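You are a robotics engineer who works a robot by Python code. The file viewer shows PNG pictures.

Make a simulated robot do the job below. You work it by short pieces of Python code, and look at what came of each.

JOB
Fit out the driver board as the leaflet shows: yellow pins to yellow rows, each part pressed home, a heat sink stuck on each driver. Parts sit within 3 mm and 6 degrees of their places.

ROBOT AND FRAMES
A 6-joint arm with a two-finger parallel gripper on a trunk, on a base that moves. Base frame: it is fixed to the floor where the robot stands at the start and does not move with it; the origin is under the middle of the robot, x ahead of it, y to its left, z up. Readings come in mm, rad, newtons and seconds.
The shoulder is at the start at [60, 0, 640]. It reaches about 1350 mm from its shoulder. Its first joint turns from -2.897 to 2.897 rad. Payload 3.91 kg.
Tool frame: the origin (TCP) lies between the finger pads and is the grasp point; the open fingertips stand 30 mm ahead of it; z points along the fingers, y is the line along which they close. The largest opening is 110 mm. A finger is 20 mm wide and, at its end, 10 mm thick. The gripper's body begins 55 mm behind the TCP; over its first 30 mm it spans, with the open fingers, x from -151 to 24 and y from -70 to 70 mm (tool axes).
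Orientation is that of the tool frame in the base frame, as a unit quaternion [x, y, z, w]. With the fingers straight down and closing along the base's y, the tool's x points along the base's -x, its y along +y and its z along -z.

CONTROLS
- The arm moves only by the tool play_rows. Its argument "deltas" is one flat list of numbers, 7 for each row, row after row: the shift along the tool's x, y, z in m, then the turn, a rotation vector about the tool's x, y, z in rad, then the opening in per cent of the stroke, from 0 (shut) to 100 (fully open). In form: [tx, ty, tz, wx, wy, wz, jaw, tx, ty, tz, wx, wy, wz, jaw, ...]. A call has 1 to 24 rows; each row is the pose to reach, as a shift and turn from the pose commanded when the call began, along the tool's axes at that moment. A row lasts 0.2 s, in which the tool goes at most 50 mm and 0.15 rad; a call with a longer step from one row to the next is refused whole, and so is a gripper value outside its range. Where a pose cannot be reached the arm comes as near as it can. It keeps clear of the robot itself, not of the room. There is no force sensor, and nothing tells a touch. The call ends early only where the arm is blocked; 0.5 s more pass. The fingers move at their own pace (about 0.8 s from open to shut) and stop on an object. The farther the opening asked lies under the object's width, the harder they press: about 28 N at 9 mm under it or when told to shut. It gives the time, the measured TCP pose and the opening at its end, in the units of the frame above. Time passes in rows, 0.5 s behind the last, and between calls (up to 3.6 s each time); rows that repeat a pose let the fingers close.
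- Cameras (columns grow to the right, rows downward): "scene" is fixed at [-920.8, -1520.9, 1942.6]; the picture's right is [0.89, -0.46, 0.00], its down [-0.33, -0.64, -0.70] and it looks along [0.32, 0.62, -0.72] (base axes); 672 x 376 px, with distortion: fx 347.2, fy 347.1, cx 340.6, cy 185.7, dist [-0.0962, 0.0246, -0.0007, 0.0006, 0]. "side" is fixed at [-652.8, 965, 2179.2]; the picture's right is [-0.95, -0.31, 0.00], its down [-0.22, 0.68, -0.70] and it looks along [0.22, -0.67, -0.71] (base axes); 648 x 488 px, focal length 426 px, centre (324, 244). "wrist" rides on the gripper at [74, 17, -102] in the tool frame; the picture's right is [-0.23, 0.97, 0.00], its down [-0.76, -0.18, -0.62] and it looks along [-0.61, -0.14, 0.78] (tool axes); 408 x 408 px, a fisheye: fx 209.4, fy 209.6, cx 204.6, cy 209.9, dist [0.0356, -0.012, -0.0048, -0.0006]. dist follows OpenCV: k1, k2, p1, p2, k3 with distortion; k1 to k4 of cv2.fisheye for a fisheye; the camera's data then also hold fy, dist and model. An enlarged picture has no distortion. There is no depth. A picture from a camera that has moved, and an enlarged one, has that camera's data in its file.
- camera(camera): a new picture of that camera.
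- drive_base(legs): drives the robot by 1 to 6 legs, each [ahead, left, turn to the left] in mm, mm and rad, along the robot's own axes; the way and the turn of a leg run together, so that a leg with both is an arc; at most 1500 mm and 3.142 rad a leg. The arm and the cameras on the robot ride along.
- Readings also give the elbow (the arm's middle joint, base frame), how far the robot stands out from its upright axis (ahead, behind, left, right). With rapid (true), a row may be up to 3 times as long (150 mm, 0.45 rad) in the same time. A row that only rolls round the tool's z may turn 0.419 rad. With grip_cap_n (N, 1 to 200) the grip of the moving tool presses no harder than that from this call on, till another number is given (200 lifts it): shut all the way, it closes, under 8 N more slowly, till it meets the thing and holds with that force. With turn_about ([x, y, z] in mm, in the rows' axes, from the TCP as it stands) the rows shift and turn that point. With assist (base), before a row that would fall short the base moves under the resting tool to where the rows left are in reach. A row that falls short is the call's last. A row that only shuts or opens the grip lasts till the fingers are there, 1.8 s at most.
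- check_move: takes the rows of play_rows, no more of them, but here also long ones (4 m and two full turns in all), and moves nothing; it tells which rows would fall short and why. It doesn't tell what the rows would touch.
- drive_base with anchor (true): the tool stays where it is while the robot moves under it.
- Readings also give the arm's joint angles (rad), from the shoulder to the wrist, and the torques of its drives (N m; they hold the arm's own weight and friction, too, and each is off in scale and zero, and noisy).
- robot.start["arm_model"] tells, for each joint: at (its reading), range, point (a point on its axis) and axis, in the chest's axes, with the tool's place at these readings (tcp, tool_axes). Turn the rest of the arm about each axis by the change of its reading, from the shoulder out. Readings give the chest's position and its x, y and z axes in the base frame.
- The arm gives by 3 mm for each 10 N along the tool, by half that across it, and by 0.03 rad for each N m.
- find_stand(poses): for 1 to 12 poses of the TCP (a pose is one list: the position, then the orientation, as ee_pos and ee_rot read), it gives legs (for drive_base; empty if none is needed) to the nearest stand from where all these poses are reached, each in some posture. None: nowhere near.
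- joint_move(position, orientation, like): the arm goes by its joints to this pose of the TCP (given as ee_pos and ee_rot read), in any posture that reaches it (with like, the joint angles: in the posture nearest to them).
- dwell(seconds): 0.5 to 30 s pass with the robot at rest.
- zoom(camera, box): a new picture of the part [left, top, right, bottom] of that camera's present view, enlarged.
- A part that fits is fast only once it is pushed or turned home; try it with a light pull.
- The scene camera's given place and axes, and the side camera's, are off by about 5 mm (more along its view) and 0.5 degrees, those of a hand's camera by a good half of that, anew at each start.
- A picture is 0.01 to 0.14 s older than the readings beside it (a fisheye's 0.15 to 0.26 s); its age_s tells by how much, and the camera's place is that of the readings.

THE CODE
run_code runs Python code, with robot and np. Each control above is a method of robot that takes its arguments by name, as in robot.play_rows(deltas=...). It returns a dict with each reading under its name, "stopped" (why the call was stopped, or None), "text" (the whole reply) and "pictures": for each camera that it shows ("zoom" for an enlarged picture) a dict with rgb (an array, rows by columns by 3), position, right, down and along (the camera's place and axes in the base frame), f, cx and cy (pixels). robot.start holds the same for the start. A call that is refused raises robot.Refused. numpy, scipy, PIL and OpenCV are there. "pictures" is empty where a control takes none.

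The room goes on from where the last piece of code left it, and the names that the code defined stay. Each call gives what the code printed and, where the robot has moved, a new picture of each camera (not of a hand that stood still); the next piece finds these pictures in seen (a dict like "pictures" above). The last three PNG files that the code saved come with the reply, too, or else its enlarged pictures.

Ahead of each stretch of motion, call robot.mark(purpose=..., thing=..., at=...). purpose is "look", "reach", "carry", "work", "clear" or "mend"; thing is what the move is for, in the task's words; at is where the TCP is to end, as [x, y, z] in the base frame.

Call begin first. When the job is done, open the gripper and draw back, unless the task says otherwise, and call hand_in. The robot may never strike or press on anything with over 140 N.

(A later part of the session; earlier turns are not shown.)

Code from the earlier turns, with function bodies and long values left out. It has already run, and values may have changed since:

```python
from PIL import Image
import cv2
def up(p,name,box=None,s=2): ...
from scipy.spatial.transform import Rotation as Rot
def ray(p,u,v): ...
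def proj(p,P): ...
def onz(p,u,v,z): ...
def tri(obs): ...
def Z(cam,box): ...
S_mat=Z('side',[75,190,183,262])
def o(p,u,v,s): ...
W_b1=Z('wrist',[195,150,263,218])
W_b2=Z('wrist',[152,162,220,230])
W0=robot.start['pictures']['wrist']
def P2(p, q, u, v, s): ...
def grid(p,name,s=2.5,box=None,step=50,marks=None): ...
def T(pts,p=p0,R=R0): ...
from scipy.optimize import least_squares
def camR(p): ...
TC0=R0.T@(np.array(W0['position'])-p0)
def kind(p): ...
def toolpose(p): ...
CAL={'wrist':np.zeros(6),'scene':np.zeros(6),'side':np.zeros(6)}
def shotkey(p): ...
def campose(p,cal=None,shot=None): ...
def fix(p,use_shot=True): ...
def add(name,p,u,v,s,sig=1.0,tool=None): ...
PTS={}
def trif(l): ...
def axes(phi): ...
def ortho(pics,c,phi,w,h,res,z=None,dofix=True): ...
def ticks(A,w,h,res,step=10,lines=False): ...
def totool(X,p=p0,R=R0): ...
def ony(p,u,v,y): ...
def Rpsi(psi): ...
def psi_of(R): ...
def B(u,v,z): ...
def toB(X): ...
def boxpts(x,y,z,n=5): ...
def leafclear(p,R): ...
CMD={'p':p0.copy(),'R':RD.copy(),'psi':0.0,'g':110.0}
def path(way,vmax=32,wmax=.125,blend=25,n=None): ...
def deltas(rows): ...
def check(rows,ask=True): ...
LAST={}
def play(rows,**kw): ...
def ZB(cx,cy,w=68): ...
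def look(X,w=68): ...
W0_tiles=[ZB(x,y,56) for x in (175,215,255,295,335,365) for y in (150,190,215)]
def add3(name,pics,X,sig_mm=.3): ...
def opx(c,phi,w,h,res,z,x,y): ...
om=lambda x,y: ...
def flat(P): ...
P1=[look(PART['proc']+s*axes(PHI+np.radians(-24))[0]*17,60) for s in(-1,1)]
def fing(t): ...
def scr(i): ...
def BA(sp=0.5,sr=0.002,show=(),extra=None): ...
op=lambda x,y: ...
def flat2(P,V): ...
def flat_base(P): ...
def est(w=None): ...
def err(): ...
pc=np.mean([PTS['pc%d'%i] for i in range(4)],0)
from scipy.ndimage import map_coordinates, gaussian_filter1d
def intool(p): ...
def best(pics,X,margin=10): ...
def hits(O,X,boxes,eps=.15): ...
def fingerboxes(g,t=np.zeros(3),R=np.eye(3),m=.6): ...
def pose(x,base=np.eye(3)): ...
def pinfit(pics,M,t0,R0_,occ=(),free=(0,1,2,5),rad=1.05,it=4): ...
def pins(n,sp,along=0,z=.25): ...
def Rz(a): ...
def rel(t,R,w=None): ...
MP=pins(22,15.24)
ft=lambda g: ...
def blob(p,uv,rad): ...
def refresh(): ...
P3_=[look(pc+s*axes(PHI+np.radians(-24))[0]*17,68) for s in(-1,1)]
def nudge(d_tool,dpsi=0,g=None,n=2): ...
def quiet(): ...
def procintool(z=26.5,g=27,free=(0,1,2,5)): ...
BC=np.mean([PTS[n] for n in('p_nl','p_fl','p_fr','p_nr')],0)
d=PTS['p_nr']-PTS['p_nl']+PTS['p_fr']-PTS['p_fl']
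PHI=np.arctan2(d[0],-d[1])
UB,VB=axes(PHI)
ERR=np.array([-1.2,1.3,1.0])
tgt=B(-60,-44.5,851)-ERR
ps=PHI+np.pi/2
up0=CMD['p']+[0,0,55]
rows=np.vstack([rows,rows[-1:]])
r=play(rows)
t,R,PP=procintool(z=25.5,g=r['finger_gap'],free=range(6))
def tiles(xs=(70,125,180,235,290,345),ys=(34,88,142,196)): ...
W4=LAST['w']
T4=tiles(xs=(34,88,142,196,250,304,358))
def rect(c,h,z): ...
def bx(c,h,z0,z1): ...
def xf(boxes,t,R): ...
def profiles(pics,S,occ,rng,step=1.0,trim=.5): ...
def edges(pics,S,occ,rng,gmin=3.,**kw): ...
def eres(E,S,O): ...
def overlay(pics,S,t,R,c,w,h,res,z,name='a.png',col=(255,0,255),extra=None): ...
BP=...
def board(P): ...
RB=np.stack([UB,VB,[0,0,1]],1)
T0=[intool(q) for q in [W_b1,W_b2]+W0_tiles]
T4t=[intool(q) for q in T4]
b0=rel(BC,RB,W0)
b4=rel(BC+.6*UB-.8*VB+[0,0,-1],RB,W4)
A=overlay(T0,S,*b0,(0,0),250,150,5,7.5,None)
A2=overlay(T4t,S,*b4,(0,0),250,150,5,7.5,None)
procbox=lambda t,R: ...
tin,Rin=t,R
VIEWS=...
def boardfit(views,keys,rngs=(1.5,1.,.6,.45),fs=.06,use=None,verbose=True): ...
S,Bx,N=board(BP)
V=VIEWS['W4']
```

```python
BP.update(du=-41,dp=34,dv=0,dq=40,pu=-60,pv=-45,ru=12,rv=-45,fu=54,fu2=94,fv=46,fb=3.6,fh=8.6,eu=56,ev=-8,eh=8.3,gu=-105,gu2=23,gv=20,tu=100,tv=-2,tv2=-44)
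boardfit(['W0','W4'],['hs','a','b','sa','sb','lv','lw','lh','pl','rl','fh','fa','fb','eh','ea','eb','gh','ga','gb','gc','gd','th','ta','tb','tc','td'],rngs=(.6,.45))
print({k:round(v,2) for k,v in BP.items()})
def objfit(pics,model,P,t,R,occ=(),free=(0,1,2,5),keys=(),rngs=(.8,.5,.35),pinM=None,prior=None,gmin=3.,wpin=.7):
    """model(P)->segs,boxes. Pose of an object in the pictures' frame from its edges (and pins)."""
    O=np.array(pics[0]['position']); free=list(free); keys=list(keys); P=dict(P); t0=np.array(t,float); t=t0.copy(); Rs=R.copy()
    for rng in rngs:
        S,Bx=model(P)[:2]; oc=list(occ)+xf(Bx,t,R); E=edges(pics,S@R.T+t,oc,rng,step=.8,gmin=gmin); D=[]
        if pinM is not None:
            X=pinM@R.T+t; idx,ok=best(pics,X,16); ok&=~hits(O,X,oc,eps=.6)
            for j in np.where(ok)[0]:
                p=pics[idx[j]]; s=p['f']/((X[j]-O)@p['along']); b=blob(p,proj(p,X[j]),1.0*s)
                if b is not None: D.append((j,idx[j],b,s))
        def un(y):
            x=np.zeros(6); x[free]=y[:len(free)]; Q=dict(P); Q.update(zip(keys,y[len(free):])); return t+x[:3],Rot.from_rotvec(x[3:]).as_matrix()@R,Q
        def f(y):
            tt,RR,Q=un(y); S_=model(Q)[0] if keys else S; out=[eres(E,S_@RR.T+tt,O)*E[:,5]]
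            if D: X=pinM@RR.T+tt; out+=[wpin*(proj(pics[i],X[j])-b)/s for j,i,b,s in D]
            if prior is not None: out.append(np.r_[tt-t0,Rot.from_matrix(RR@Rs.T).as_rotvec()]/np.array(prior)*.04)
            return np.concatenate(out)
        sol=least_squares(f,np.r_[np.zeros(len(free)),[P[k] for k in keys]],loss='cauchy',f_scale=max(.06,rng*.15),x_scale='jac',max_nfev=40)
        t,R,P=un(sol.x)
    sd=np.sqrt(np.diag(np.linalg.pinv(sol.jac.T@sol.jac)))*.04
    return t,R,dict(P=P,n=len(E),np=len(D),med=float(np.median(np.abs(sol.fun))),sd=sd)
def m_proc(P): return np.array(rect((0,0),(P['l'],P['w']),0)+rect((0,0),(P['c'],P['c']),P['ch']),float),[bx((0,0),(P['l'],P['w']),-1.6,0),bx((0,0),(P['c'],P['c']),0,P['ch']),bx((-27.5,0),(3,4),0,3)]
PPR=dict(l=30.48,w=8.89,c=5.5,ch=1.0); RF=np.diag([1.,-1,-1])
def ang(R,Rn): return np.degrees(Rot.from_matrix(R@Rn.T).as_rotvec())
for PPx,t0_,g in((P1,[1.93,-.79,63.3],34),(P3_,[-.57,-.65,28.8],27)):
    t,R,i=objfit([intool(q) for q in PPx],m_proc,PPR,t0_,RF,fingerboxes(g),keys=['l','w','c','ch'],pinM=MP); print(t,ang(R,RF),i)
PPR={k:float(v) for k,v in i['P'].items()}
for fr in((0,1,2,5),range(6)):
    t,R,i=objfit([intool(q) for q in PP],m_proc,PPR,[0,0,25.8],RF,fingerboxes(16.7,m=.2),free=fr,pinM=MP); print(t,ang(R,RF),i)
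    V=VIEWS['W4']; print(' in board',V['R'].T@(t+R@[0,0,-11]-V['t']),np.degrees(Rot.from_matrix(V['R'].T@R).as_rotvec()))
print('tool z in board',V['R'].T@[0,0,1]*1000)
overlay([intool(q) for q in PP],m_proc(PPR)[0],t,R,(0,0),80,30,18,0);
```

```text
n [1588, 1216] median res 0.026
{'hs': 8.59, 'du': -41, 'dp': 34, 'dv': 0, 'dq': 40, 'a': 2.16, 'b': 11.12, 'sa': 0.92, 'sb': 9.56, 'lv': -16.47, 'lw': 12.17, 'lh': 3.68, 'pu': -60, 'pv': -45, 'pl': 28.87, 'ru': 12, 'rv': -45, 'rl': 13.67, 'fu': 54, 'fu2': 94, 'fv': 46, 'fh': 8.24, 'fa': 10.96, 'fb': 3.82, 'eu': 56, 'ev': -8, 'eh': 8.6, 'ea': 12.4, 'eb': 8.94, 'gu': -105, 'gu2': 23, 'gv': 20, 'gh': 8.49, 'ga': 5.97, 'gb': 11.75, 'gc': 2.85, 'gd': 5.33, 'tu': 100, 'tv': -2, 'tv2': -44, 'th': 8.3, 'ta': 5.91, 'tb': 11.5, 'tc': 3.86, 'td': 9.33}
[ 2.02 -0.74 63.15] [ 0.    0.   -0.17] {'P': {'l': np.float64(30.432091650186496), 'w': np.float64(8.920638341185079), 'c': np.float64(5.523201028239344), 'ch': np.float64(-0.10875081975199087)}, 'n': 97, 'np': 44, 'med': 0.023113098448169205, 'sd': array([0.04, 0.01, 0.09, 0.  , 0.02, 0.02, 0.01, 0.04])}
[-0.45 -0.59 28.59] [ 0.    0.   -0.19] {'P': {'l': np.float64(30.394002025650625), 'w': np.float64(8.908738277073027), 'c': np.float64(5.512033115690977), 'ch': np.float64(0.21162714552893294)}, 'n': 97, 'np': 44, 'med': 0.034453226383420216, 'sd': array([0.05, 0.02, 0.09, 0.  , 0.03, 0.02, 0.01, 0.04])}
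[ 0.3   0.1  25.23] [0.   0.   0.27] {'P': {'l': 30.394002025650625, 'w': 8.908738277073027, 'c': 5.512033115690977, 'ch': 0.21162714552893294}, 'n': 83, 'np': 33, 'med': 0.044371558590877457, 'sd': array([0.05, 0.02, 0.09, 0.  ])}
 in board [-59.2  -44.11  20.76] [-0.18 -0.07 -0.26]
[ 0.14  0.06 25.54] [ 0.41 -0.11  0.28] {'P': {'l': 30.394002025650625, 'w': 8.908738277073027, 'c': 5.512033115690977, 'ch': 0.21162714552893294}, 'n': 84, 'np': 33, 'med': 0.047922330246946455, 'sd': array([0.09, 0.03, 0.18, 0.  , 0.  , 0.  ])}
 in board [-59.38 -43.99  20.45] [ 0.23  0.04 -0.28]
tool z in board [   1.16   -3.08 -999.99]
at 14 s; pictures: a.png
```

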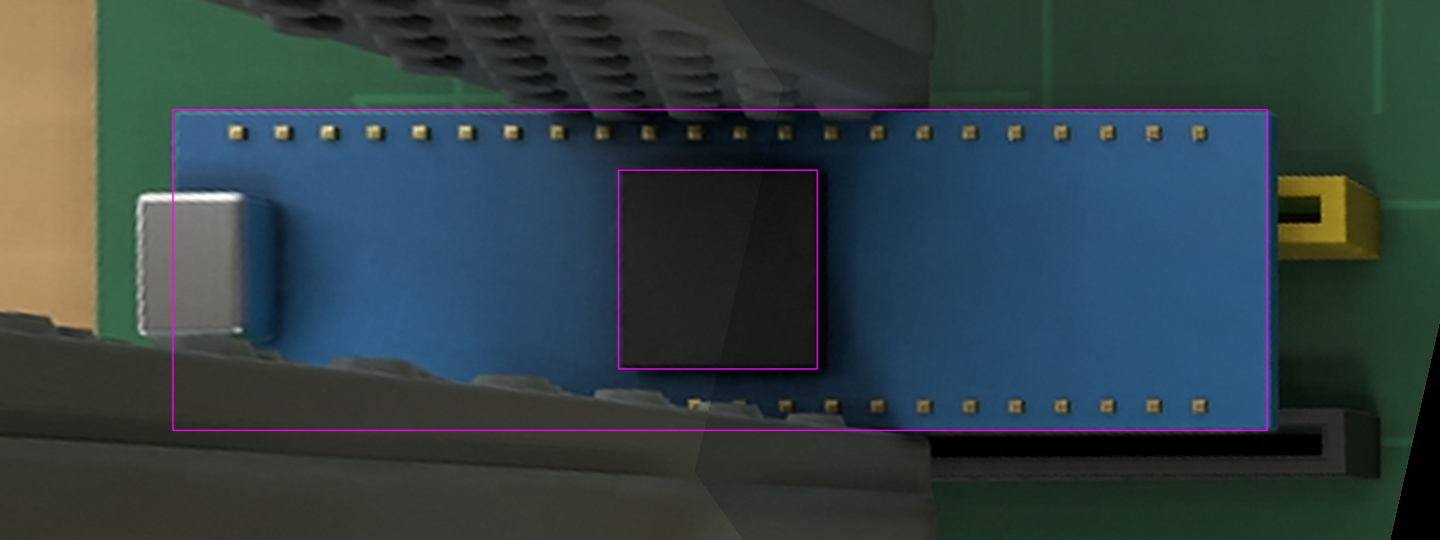

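```python
BC=np.array([649.6,-492.9,795.5]); PHI+=0.0004; UB,VB=axes(PHI); RB=np.stack([UB,VB,[0,0,1]],1)
def coarse(pics,S,occ,r=3.,rz=2.,st=.25,cap=25):
    D=profiles(pics,S,occ,r*1.5+rz*.6,step=2.5)
    g=np.array([[a,b,c] for a in np.arange(-r,r+.01,st) for b in np.arange(-r,r+.01,st) for c in np.arange(-rz,rz+.01,max(st*2,.5))]); sc=np.zeros(len(g))
    for d in D:
        p=pics[d['k']]; J=(proj(p,d['X']+np.eye(3)*.1)-d['uv'])@d['nr']*10
        sc+=np.interp(g@J,d['off'],np.minimum(gaussian_filter1d(d['G'],1.5),cap),left=0,right=0)
    return g[sc.argmax()]
PLACED=[]   # boxes in the board frame that hide things
BLOG=[]
def boardpose(held=(),gap=None,name=None):
    gap=LAST['r']['finger_gap'] if gap is None else gap
    S,Bx,N=board(BP); t,R=rel(BC,RB); occ=fingerboxes(gap,m=1.5)+list(held)
    X=np.vstack([S[:,0],S.mean(1)])@R.T+t; uv=proj(intool(LAST['w']),X); vis=~hits(TC0+CAL['wrist'][:3],X,occ)&(np.hypot(uv[:,0]-204,uv[:,1]-210)<205)
    pics=[]
    for x in(42,96,150,204,258,312,366):
        for y in(36,90,144,198):
            if (vis&(np.abs(uv[:,0]-x)<29)&(np.abs(uv[:,1]-y)<29)).sum()>=3: pics.append(intool(ZB(x,y,68)))
    m=np.isin(N,['pcb','yD','yR','yP','lab','T','E','G','F','kD','kR'])
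    t=t+coarse(pics,S[m]@R.T+t,occ+xf(Bx+PLACED,t,R))
    VIEWS['now']=dict(pics=pics,t=t,R=R,occ=occ+xf(PLACED,t,R)); boardfit(['now'],[],rngs=(.8,.5,.4),verbose=True); V=VIEWS['now']
    if name: VIEWS[name]=dict(V)
    tb=-V['R'].T@V['t']; Rb=V['R'].T; tt,RR=est(); cb=toB(CMD['p'])-[0,0,BC[2]]
    ps=np.degrees(np.arctan2(Rb[1,1],Rb[0,1])-np.pi/2)
    print('TCP in board',tb,'cmd',cb,'diff',tb-cb,'| tool z',Rb[:2,2]*1000,'yaw-cmd %.2f'%(((ps+90-np.degrees(CMD['psi']-PHI))+180)%360-180-180*0),'| board in world',tt+RR@V['t'])
    BLOG.append(dict(cmd=np.r_[CMD['p'],CMD['psi']],tb=tb,Rb=Rb,bw=tt+RR@V['t'],Rw=RR@V['R'],q=LAST['r']['joint angles']))
    return V
def stepB(d,dpsi=0,g=None,fr=(.3,.75,1,1)):
    a=np.r_[CMD['p'],CMD['psi'],CMD['g']]; b=np.r_[CMD['p']+RB@np.array(d,float),CMD['psi']+dpsi,CMD['g'] if g is None else g]
    return np.array([a+(b-a)*f for f in fr])
tin=np.array([.15,.07,25.9]); Rin=Rot.from_euler('z',np.radians(.25)).as_matrix()@RF
r=play(stepB([-.62,-.98,-9.5],np.radians(.25)))
V=boardpose(procbox(tin,Rin),name='W5')
def inboard(t,R,off=(0,0,0),Rn=np.eye(3)):
    V=VIEWS['now']; X=V['R'].T@(t+R@np.array(off,float)-V['t']); a=ang(V['R'].T@R,Rn); print('part in board',X,'deg',a); return X,a
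inboard(tin,Rin,(0,0,-11))
MP=pins(22,15.24,z=.75); t,R,PP=procintool(z=25.9,g=16.7)
S_=Z('scene',[478,95,528,125]); grid(S_,'a.png',2)
```

```text
t 15.1 stopped None ee [600.5, -436.7, 843.4] err [-0.69  0.69  2.9 ] rot err mrad [-1.66  1.95 -3.8 ] gap 16.7 q [0.681, 0.202, 0.0, 1.747, -0.002, 1.19, -2.351] tq [0.79, -40.47, -0.95, -19.19, -0.17, 0.0, -0.67]
n [1181] median res 0.03
TCP in board [-60.18 -44.68  47.82] cmd [-60.01 -42.69  45.  ] diff [-0.17 -1.98  2.82] | tool z [ 1.38 -1.84] yaw-cmd 179.74 | board in world [ 649.26 -492.51  795.78]
part in board [-59.98 -44.82  10.92] deg [-0.11 -0.08 -0.28]
in tool [ 0.29  0.11 25.75] rot deg [0.   0.   0.21] 33 0.055
at 15 s; pictures: scene, wrist, side, a.png
```

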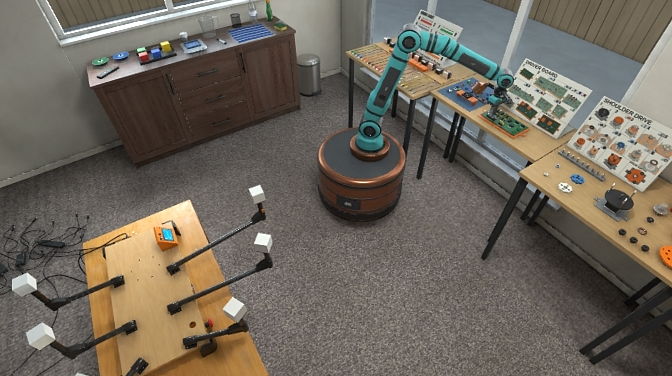

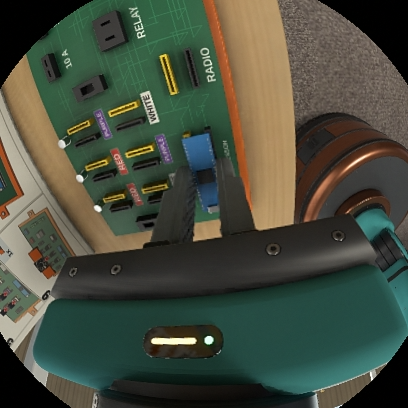

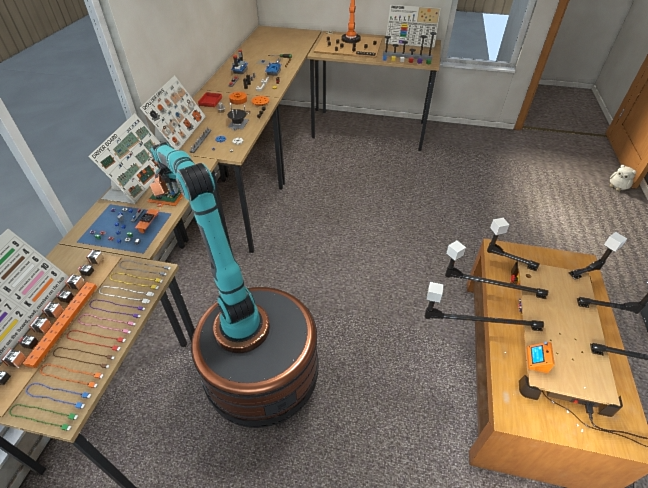

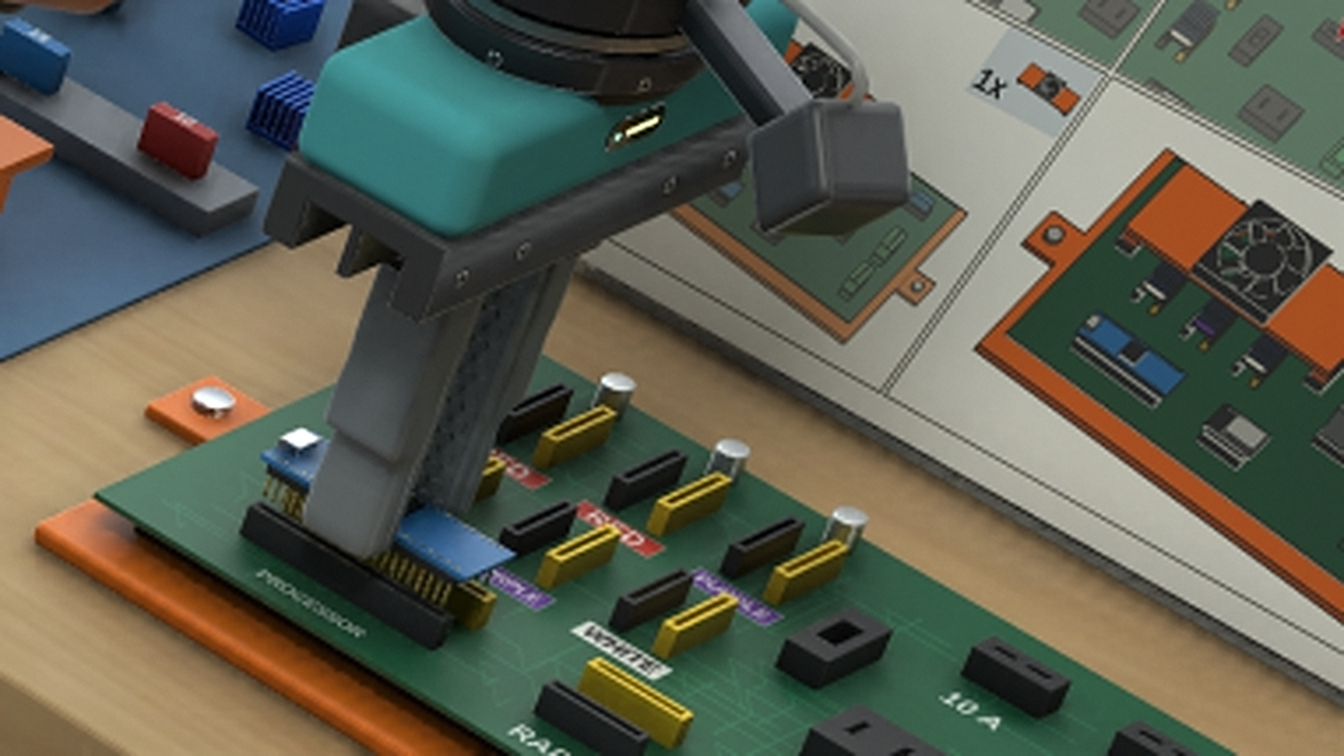

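```python
robot.mark(purpose='work',thing='processor',at=[float(x) for x in B(-60,-45,834)])
r=play(stepB([0,-.15,-13.2],np.radians(.2),fr=(.15,.35,.55,.75,.92,1,1)))
V=boardpose(procbox(tin,Rin))
t,R,PP=procintool(z=25.9,g=16.7); inboard(t,R)
S_=Z('scene',[478,95,528,125]); grid(S_,'a.png',2)
```

```text
t 16.8 stopped None ee [599.6, -437.1, 834.5] err [-1.44  0.31  7.2 ] rot err mrad [-1.49 -3.96  1.53] gap 16.7 q [0.681, 0.209, 0.0, 1.756, -0.002, 1.173, -2.36] tq [0.07, -29.25, -0.55, -12.01, 0.13, -0.3, -0.47]
n [1148] median res 0.028
TCP in board [-60.03 -45.03  40.24] cmd [-60.01 -42.84  31.8 ] diff [-0.02 -2.18  8.44] | tool z [3.74 2.16] yaw-cmd -179.94 | board in world [ 651.19 -492.46  792.69]
in tool [ 0.29  0.11 25.75] rot deg [0.  0.  0.2] 33 0.056
part in board [-59.65 -45.08  14.5 ] deg [ 0.12 -0.21  0.29]
at 17 s; pictures: scene, wrist, side, a.png
```

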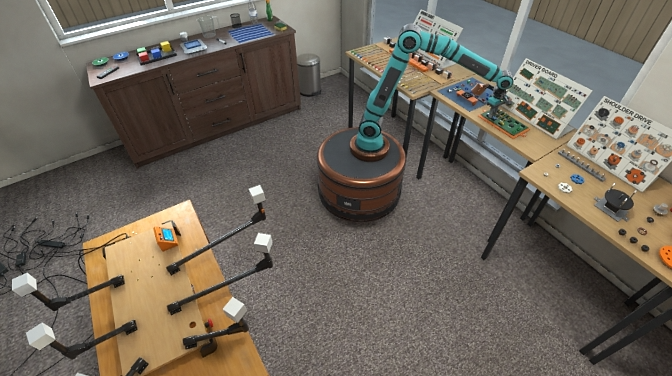

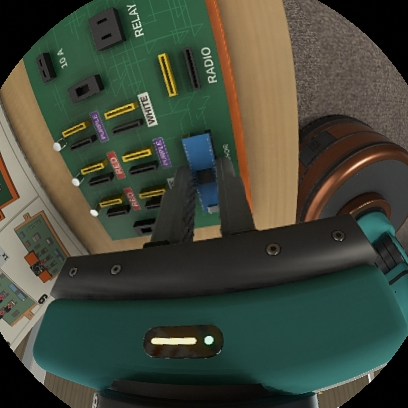

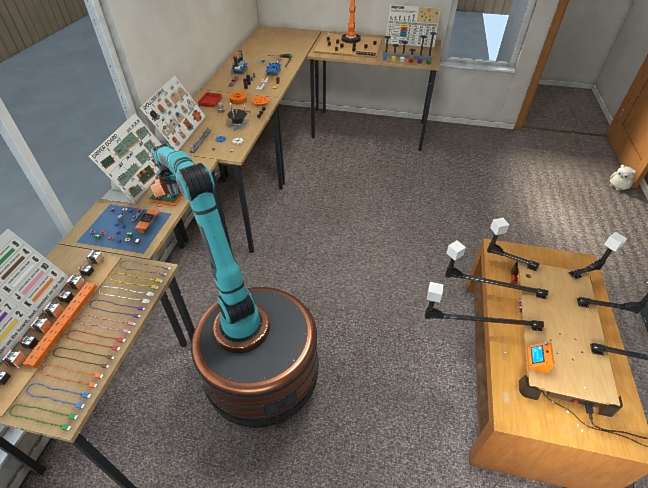

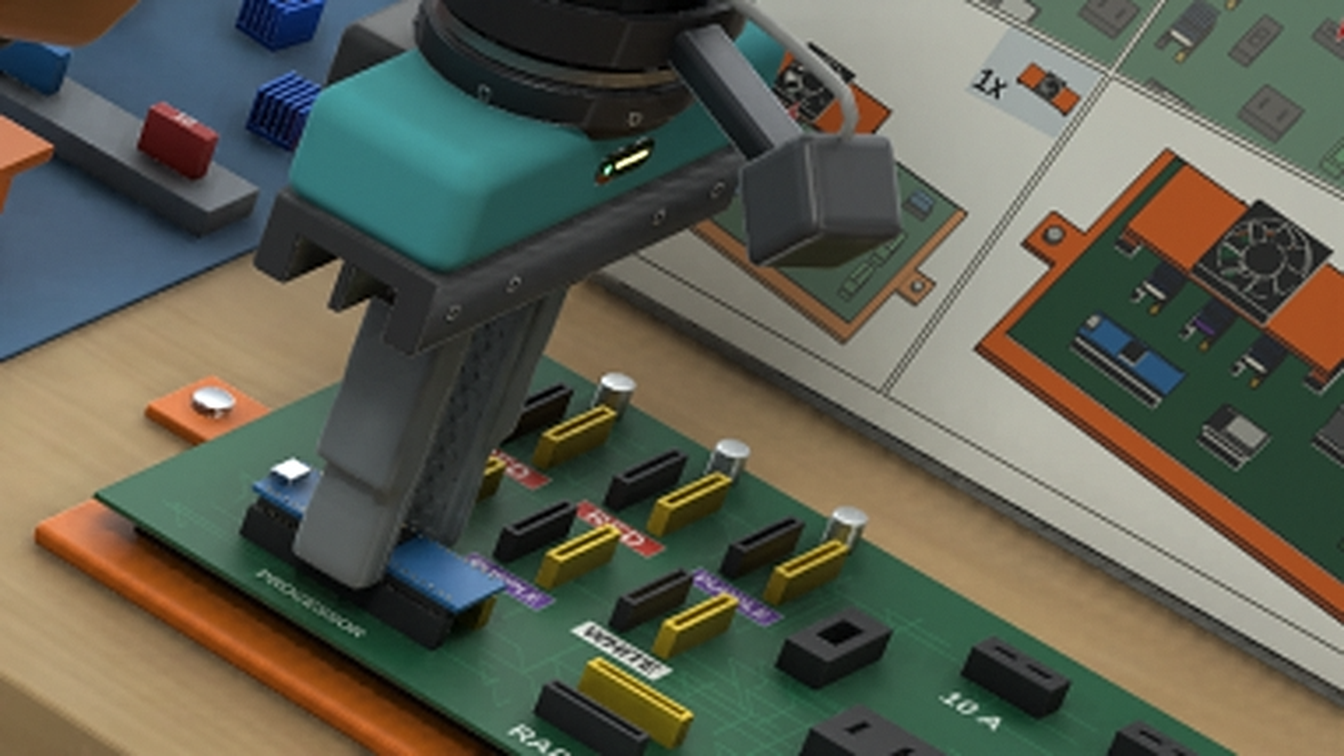

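```python
def lookF(cam,X,w=30):
    p=robot.start['pictures'][cam]; uv=proj(fix(p),X); h=w*p['rgb'].shape[0]/p['rgb'].shape[1]
    return Z(cam,[uv[0]-w/2,uv[1]-h/2,uv[0]+w/2,uv[1]+h/2])
def vortho(p,c,dirv,w,h,res):
    uu,zz=np.meshgrid((np.arange(int(w*res))+.5)/res-w/2,h/2-(np.arange(int(h*res))+.5)/res)
    P=np.array(c)+uu[...,None]*dirv+zz[...,None]*np.array([0,0,1.]); q=proj(fix(p),P).astype(np.float32)
    return ticks(cv2.remap(p['rgb'],q[...,0],q[...,1],cv2.INTER_CUBIC),w,h,res,5)
g=lambda A:(255*(A/255.)**.6).astype(np.uint8)
X=B(-60,-45-8.5,BC[2]+8.6)
q1=lookF('scene',X,40); q2=lookF('side',X,40)
Up=axes(np.radians(-107.87+90))
A=[vortho(q1,X,UB,80,30,14),vortho(q2,X,UB,80,30,14),vortho(S_mat,pc-8.5*Up[1]+[0,0,-5.9],Up[0],80,30,14)]
Image.fromarray(g(np.vstack(A))).save('a.png'); grid(g(q1['rgb']),'b.png',1.5)
```

```text
at 17 s; pictures: a.png, b.png
```

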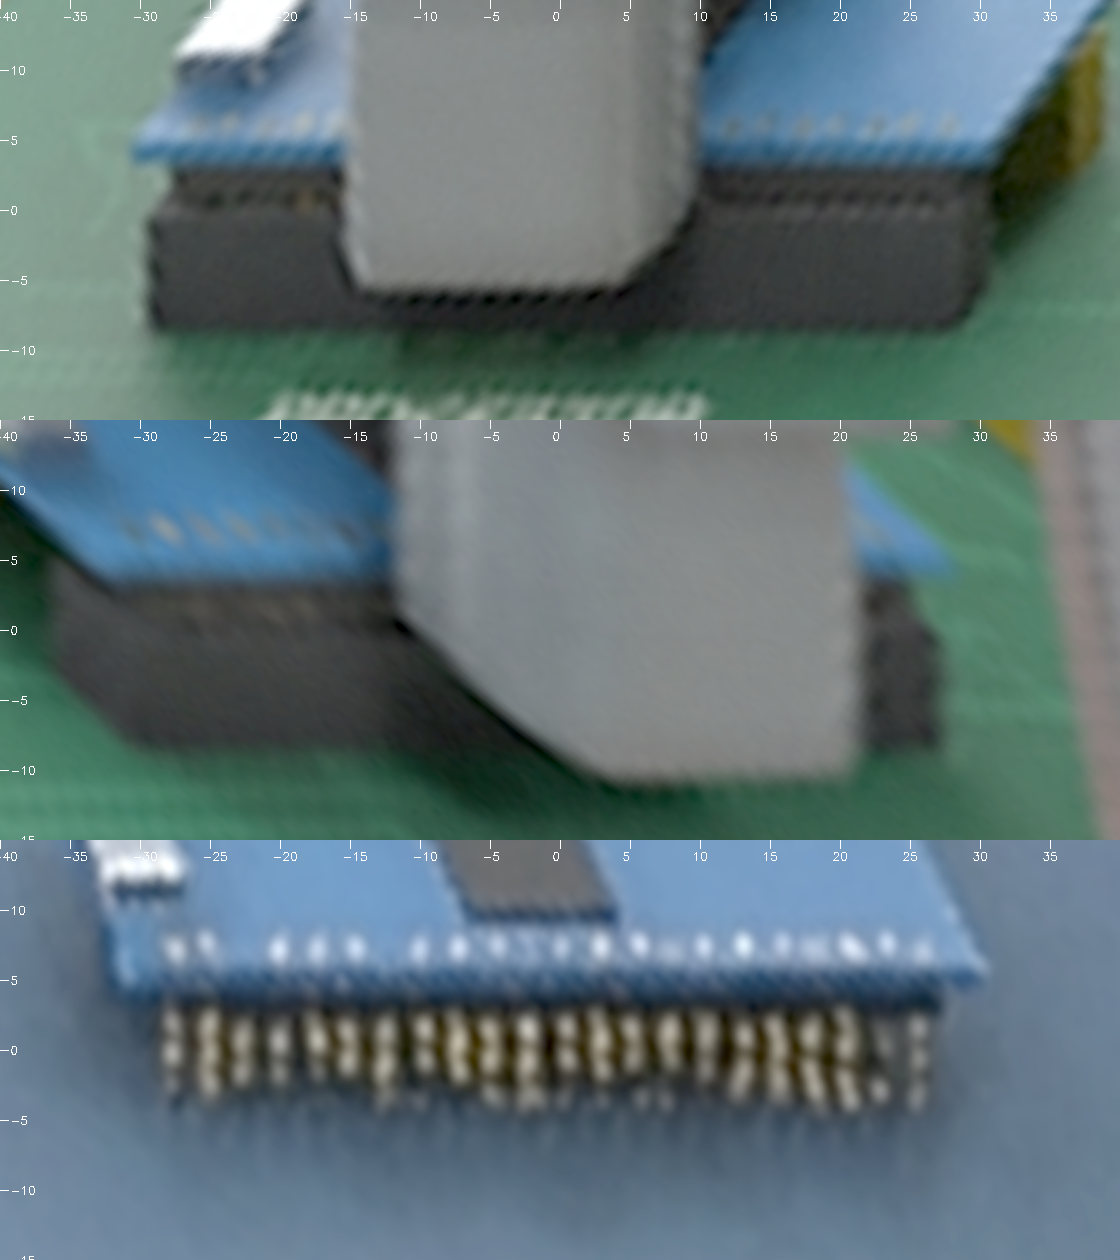

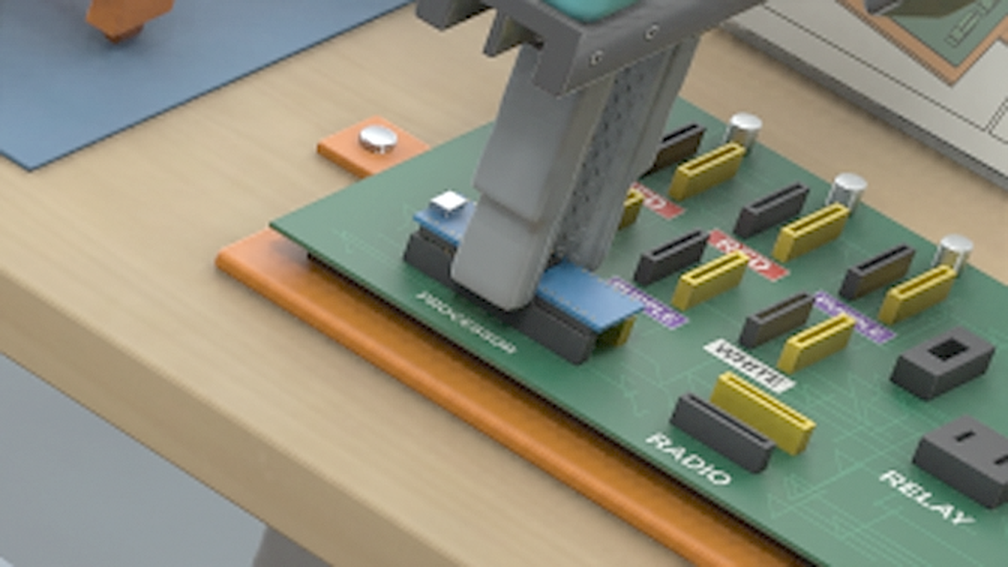

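```python
def boxedges(c,h,z0,z1):
    a=rect(c,h,z0); b=rect(c,h,z1); return a+b+[(a[i][0],b[i][0]) for i in range(4)]
def localfix(q,use=('pcb','yD','lab','yR','kR','kD','E','G','F','T'),occ=None):
    """board's place as this fixed view sees it"""
    p=fix(q); S,Bx,N=board(BP); m=np.isin(N,use); t=BC.copy()
    occ=fingerboxes(LAST['r']['finger_gap'],*est(),m=4) if occ is None else occ
    t=t+coarse([p],S[m]@RB.T+t,occ+xf(Bx+PLACED,t,RB),r=3.5,rz=0)
    t,R,i=objfit([p],lambda P:(S[m],Bx+PLACED),{},t,RB,occ,free=(0,1),rngs=(1.,.7)); return p,t,i
def draw(p,SS,name=None,s=2.,cols=((255,0,255),(0,255,255),(255,255,0)),gam=.7,box=None):
    A=grid((255*(p['rgb']/255.)**gam).astype(np.uint8),None,s)
    for S_,c in zip(SS,cols):
        for a,b in S_:
            u=(proj(p,np.array([a,b]))+.5)*s-.5; cv2.line(A,tuple(int(x) for x in u[0]*16),tuple(int(x) for x in u[1]*16),c,1,cv2.LINE_AA,4)
    if box: A=A[int(box[1]*s):int(box[3]*s),int(box[0]*s):int(box[2]*s)]
    if name: Image.fromarray(A).save(name)
    return A
out=[]
for q in(q1,q2):
    p,t,i=localfix(q); print(t-BC,i['n'],i['med'])
    W=lambda S_:np.array(S_,float)@RB.T+t
    uv=proj(p,W([-60,-45,10])); bb=[max(0,uv[0]-120),max(0,uv[1]-90),uv[0]+120,uv[1]+90]
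    A=draw(p,[W(rect((-59.8,-45),(30.48,8.89),14.5)),W(rect((-60,-52.62),(28.87,2.16),8.6)[:1]+rect((-60,-52.62),(28.87,2.16),0)[:1]+rect((12,-37.38),(13.67,2.16),8.6))],s=5,box=bb); out.append(A)
Image.fromarray(out[0]).save('a.png'); Image.fromarray(out[1]).save('b.png')
```

```text
[0.68 0.38 0.  ] 614 0.1191636326862304
[0.83 1.65 0.  ] 145 0.1348542853508583
at 17 s; pictures: a.png, b.png
```

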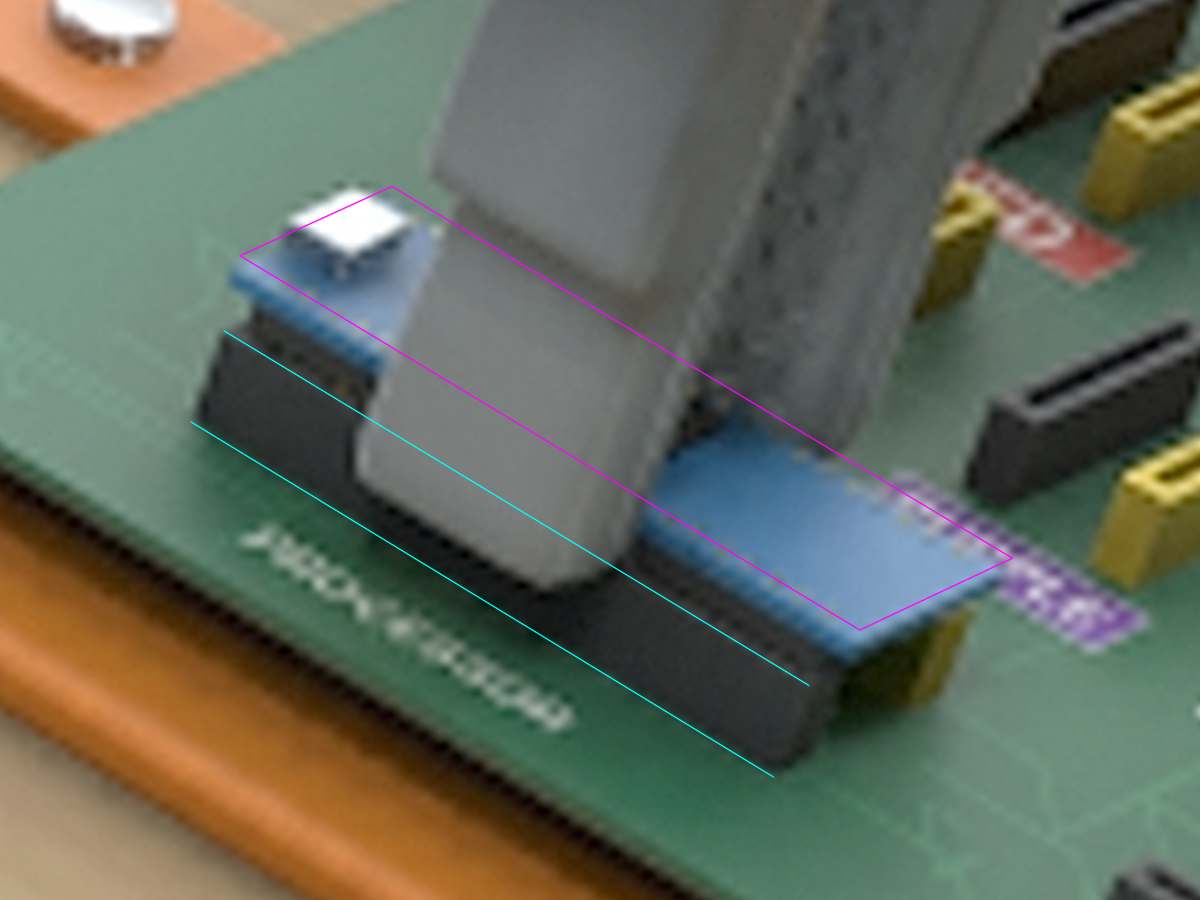

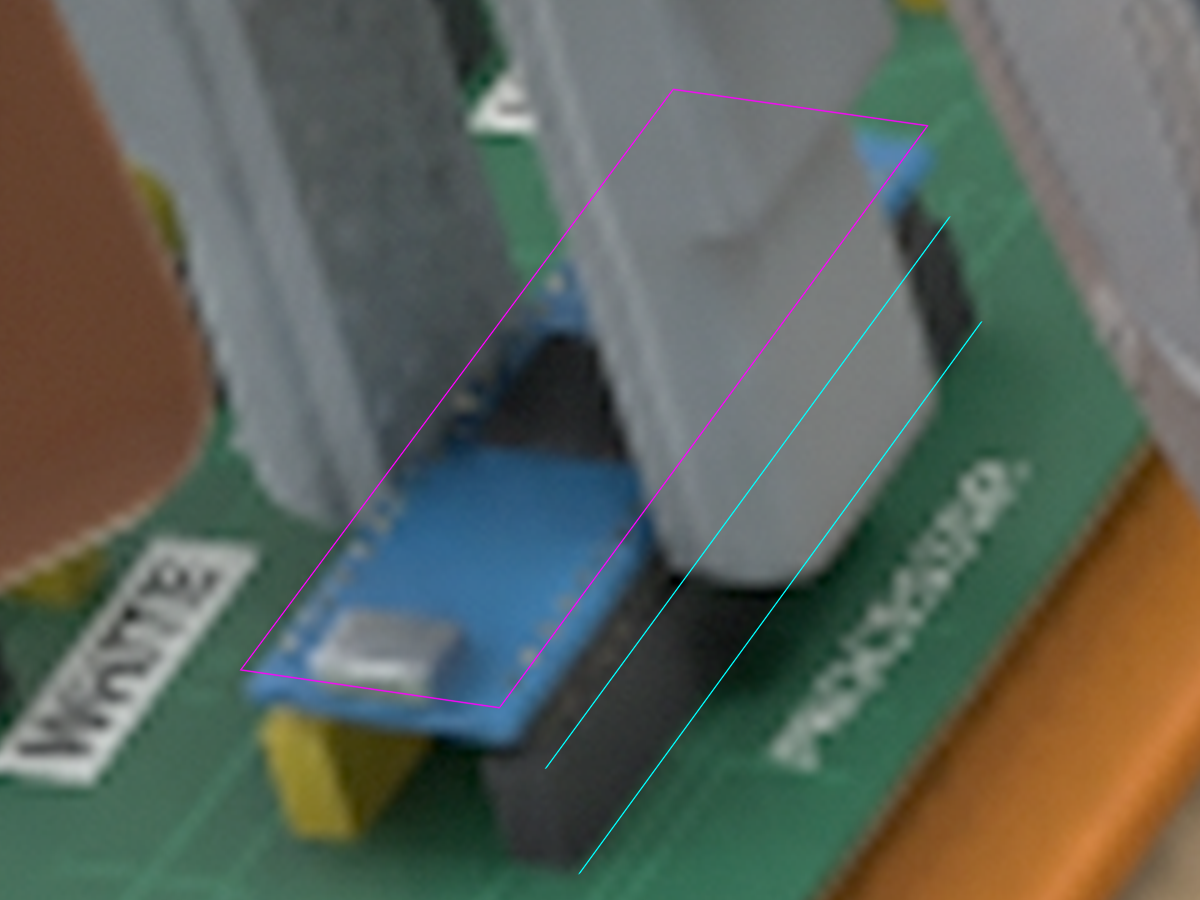

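```python
r=play(stepB([0,0,-4],fr=(.5,1,1)))
V=boardpose(procbox(tin,Rin))
t,R,PP=procintool(z=25.9,g=16.7); inboard(t,R)
q1=lookF('scene',X,40); p,tt,i=localfix(q1); W=lambda S_:np.array(S_,float)@RB.T+tt
uv=proj(p,W([-60,-45,10])); bb=[max(0,uv[0]-120),max(0,uv[1]-90),uv[0]+120,uv[1]+90]
A=draw(p,[W(rect((-60,-45),(30.48,8.89),12.7)),W(rect((-60,-52.62),(28.87,2.16),8.6)[:1])],'a.png',s=5,box=bb)
```

```text
t 17.5 stopped None ee [599.6, -437.2, 834.1] err [-1.44  0.21 10.8 ] rot err mrad [-0.68 -4.86  1.84] gap 16.7 q [0.682, 0.211, 0.0, 1.756, 0.0, 1.173, -2.361] tq [2.44, -23.96, -2.32, -8.17, -0.29, -0.24, -0.54]
n [1145] median res 0.028
TCP in board [-59.96 -45.    38.57] cmd [-60.01 -42.84  27.8 ] diff [ 0.06 -2.15 10.77] | tool z [2.08 1.61] yaw-cmd -179.93 | board in world [ 651.19 -492.43  794.15]
in tool [ 0.29  0.11 25.74] rot deg [0.   0.   0.19] 33 0.055
part in board [-59.62 -45.06  12.84] deg [ 0.09 -0.12  0.31]
at 18 s; pictures: scene, wrist, side, a.png
```

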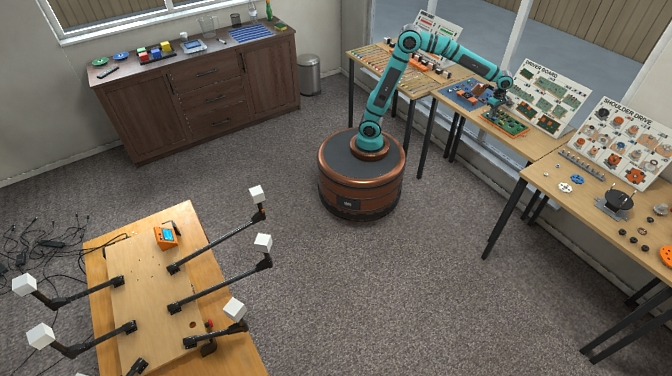

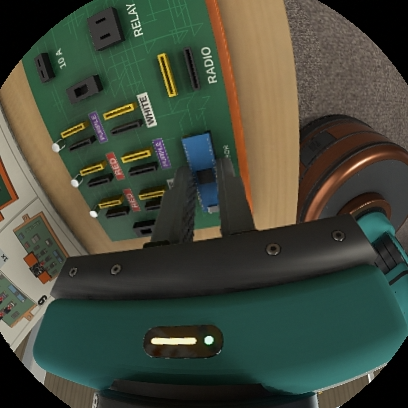

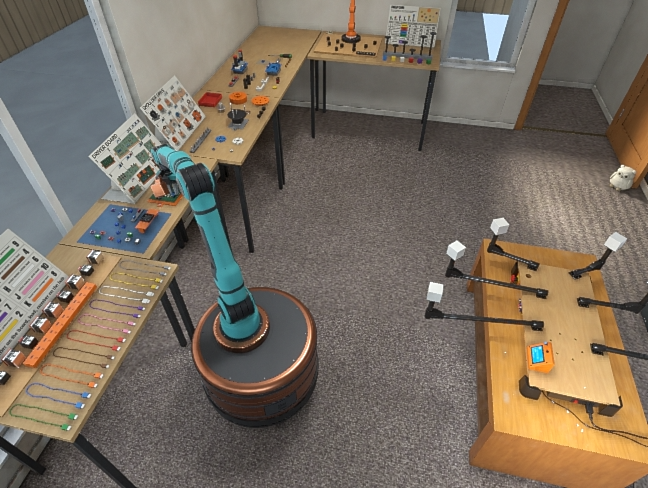

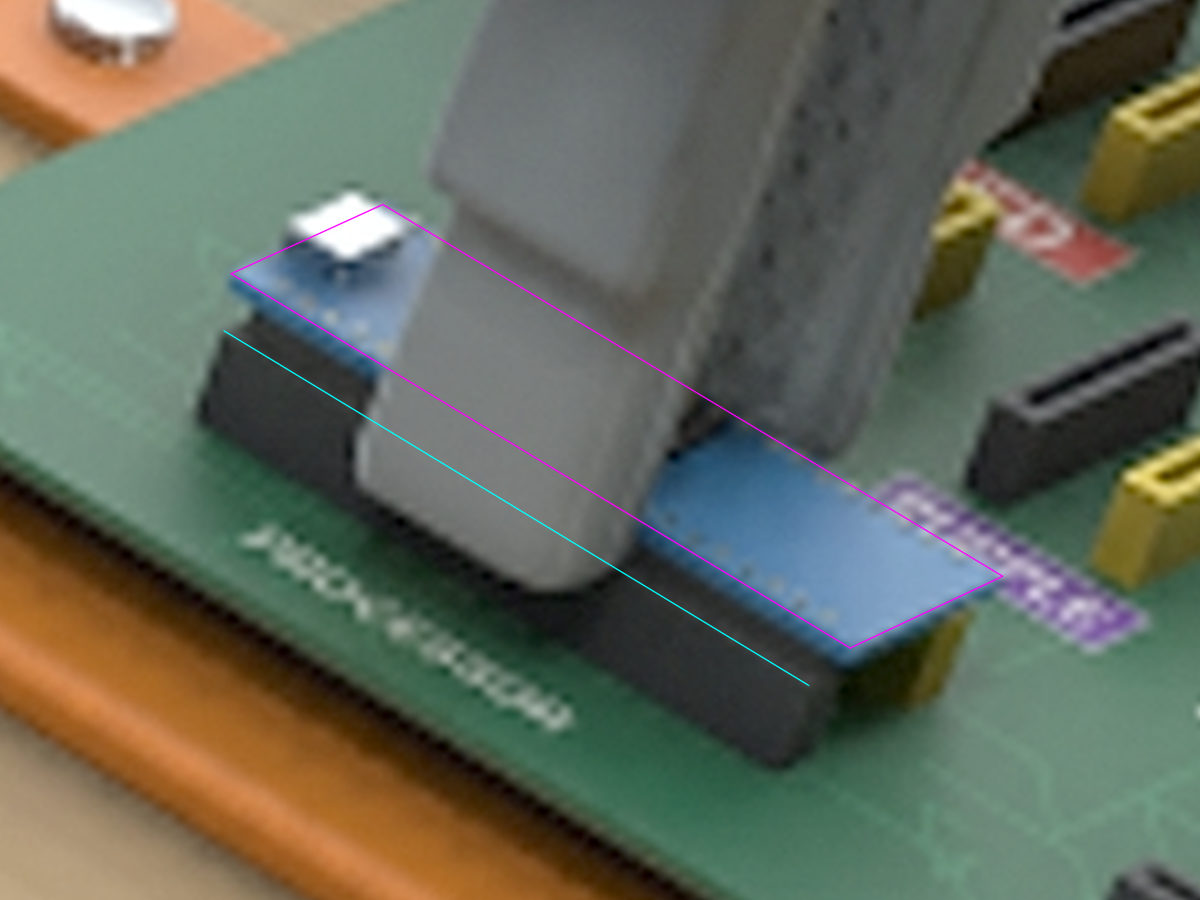

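```python
r=play(stepB([0,0,9.7],fr=(.4,.8,1,1,1,1)))
V=boardpose(procbox(tin,Rin))
t,R,PP=procintool(z=25.9,g=16.7); inboard(t,R); quiet()
```

```text
t 18.8 stopped None ee [599.6, -437.2, 834.1] err [-1.44  0.21  1.1 ] rot err mrad [-0.19 -4.33  1.85] gap 16.7 q [0.682, 0.208, 0.0, 1.758, 0.0, 1.173, -2.361] tq [1.6, -39.07, -1.21, -18.83, -0.28, -0.27, -0.56]
n [1148] median res 0.028
TCP in board [-59.94 -44.98  38.58] cmd [-60.01 -42.84  37.5 ] diff [ 0.07 -2.14  1.08] | tool z [1.61 1.16] yaw-cmd -179.93 | board in world [ 651.12 -492.46  794.07]
in tool [ 0.28  0.11 25.74] rot deg [0.   0.   0.18] 33 0.053
part in board [-59.62 -45.06  12.84] deg [ 0.07 -0.09  0.32]
at 19 s; pictures: scene, wrist, side, a.png
```

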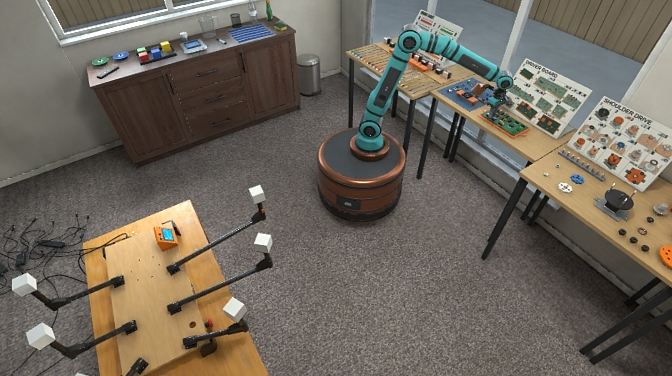

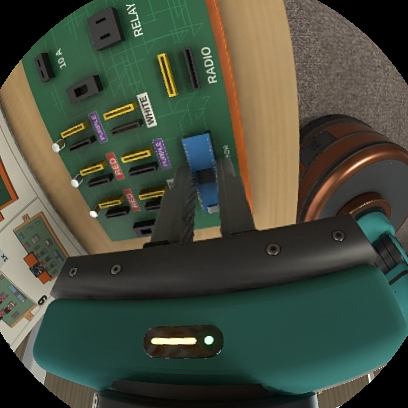

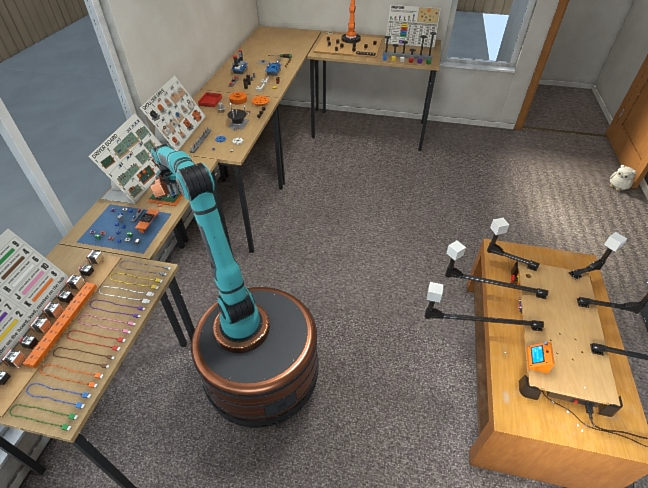

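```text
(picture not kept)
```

```python
r=play(stepB([0,0,2.5],fr=(.6,1,1,1)))
V=boardpose(procbox(tin,Rin))
t,R,PP=procintool(z=25.9,g=16.7); inboard(t,R)
# the copper box from this side
Cb=lookF('scene',T([-100,0,-100],*est()),60); Sb=lookF('side',T([-100,0,-100],*est()),60); TB5=est()
G=lambda S_:np.array(S_,float)@TB5[1].T+TB5[0]
env=G(boxedges((-103,0),(48,45),-140,-55))
draw(fix(Cb),[env],'a.png',s=1.6); draw(fix(Sb),[env],'b.png',s=1.6);
```

```text
t 19.7 stopped None ee [599.5, -437.1, 834.1] err [-1.54  0.31 -1.4 ] rot err mrad [-0.97 -4.81  1.63] gap 16.7 q [0.682, 0.206, 0.0, 1.759, 0.0, 1.171, -2.361] tq [1.81, -46.05, -1.06, -19.94, -0.1, 0.64, -0.55]
n [1144] median res 0.028
TCP in board [-59.96 -45.    38.58] cmd [-60.01 -42.84  40.  ] diff [ 0.06 -2.16 -1.42] | tool z [2.06 1.16] yaw-cmd -179.94 | board in world [ 651.12 -492.47  794.16]
in tool [ 0.29  0.1  25.74] rot deg [0.   0.   0.17] 33 0.052
part in board [-59.62 -45.07  12.84] deg [ 0.07 -0.12  0.31]
at 20 s; pictures: scene, wrist, side, a.png, b.png
```

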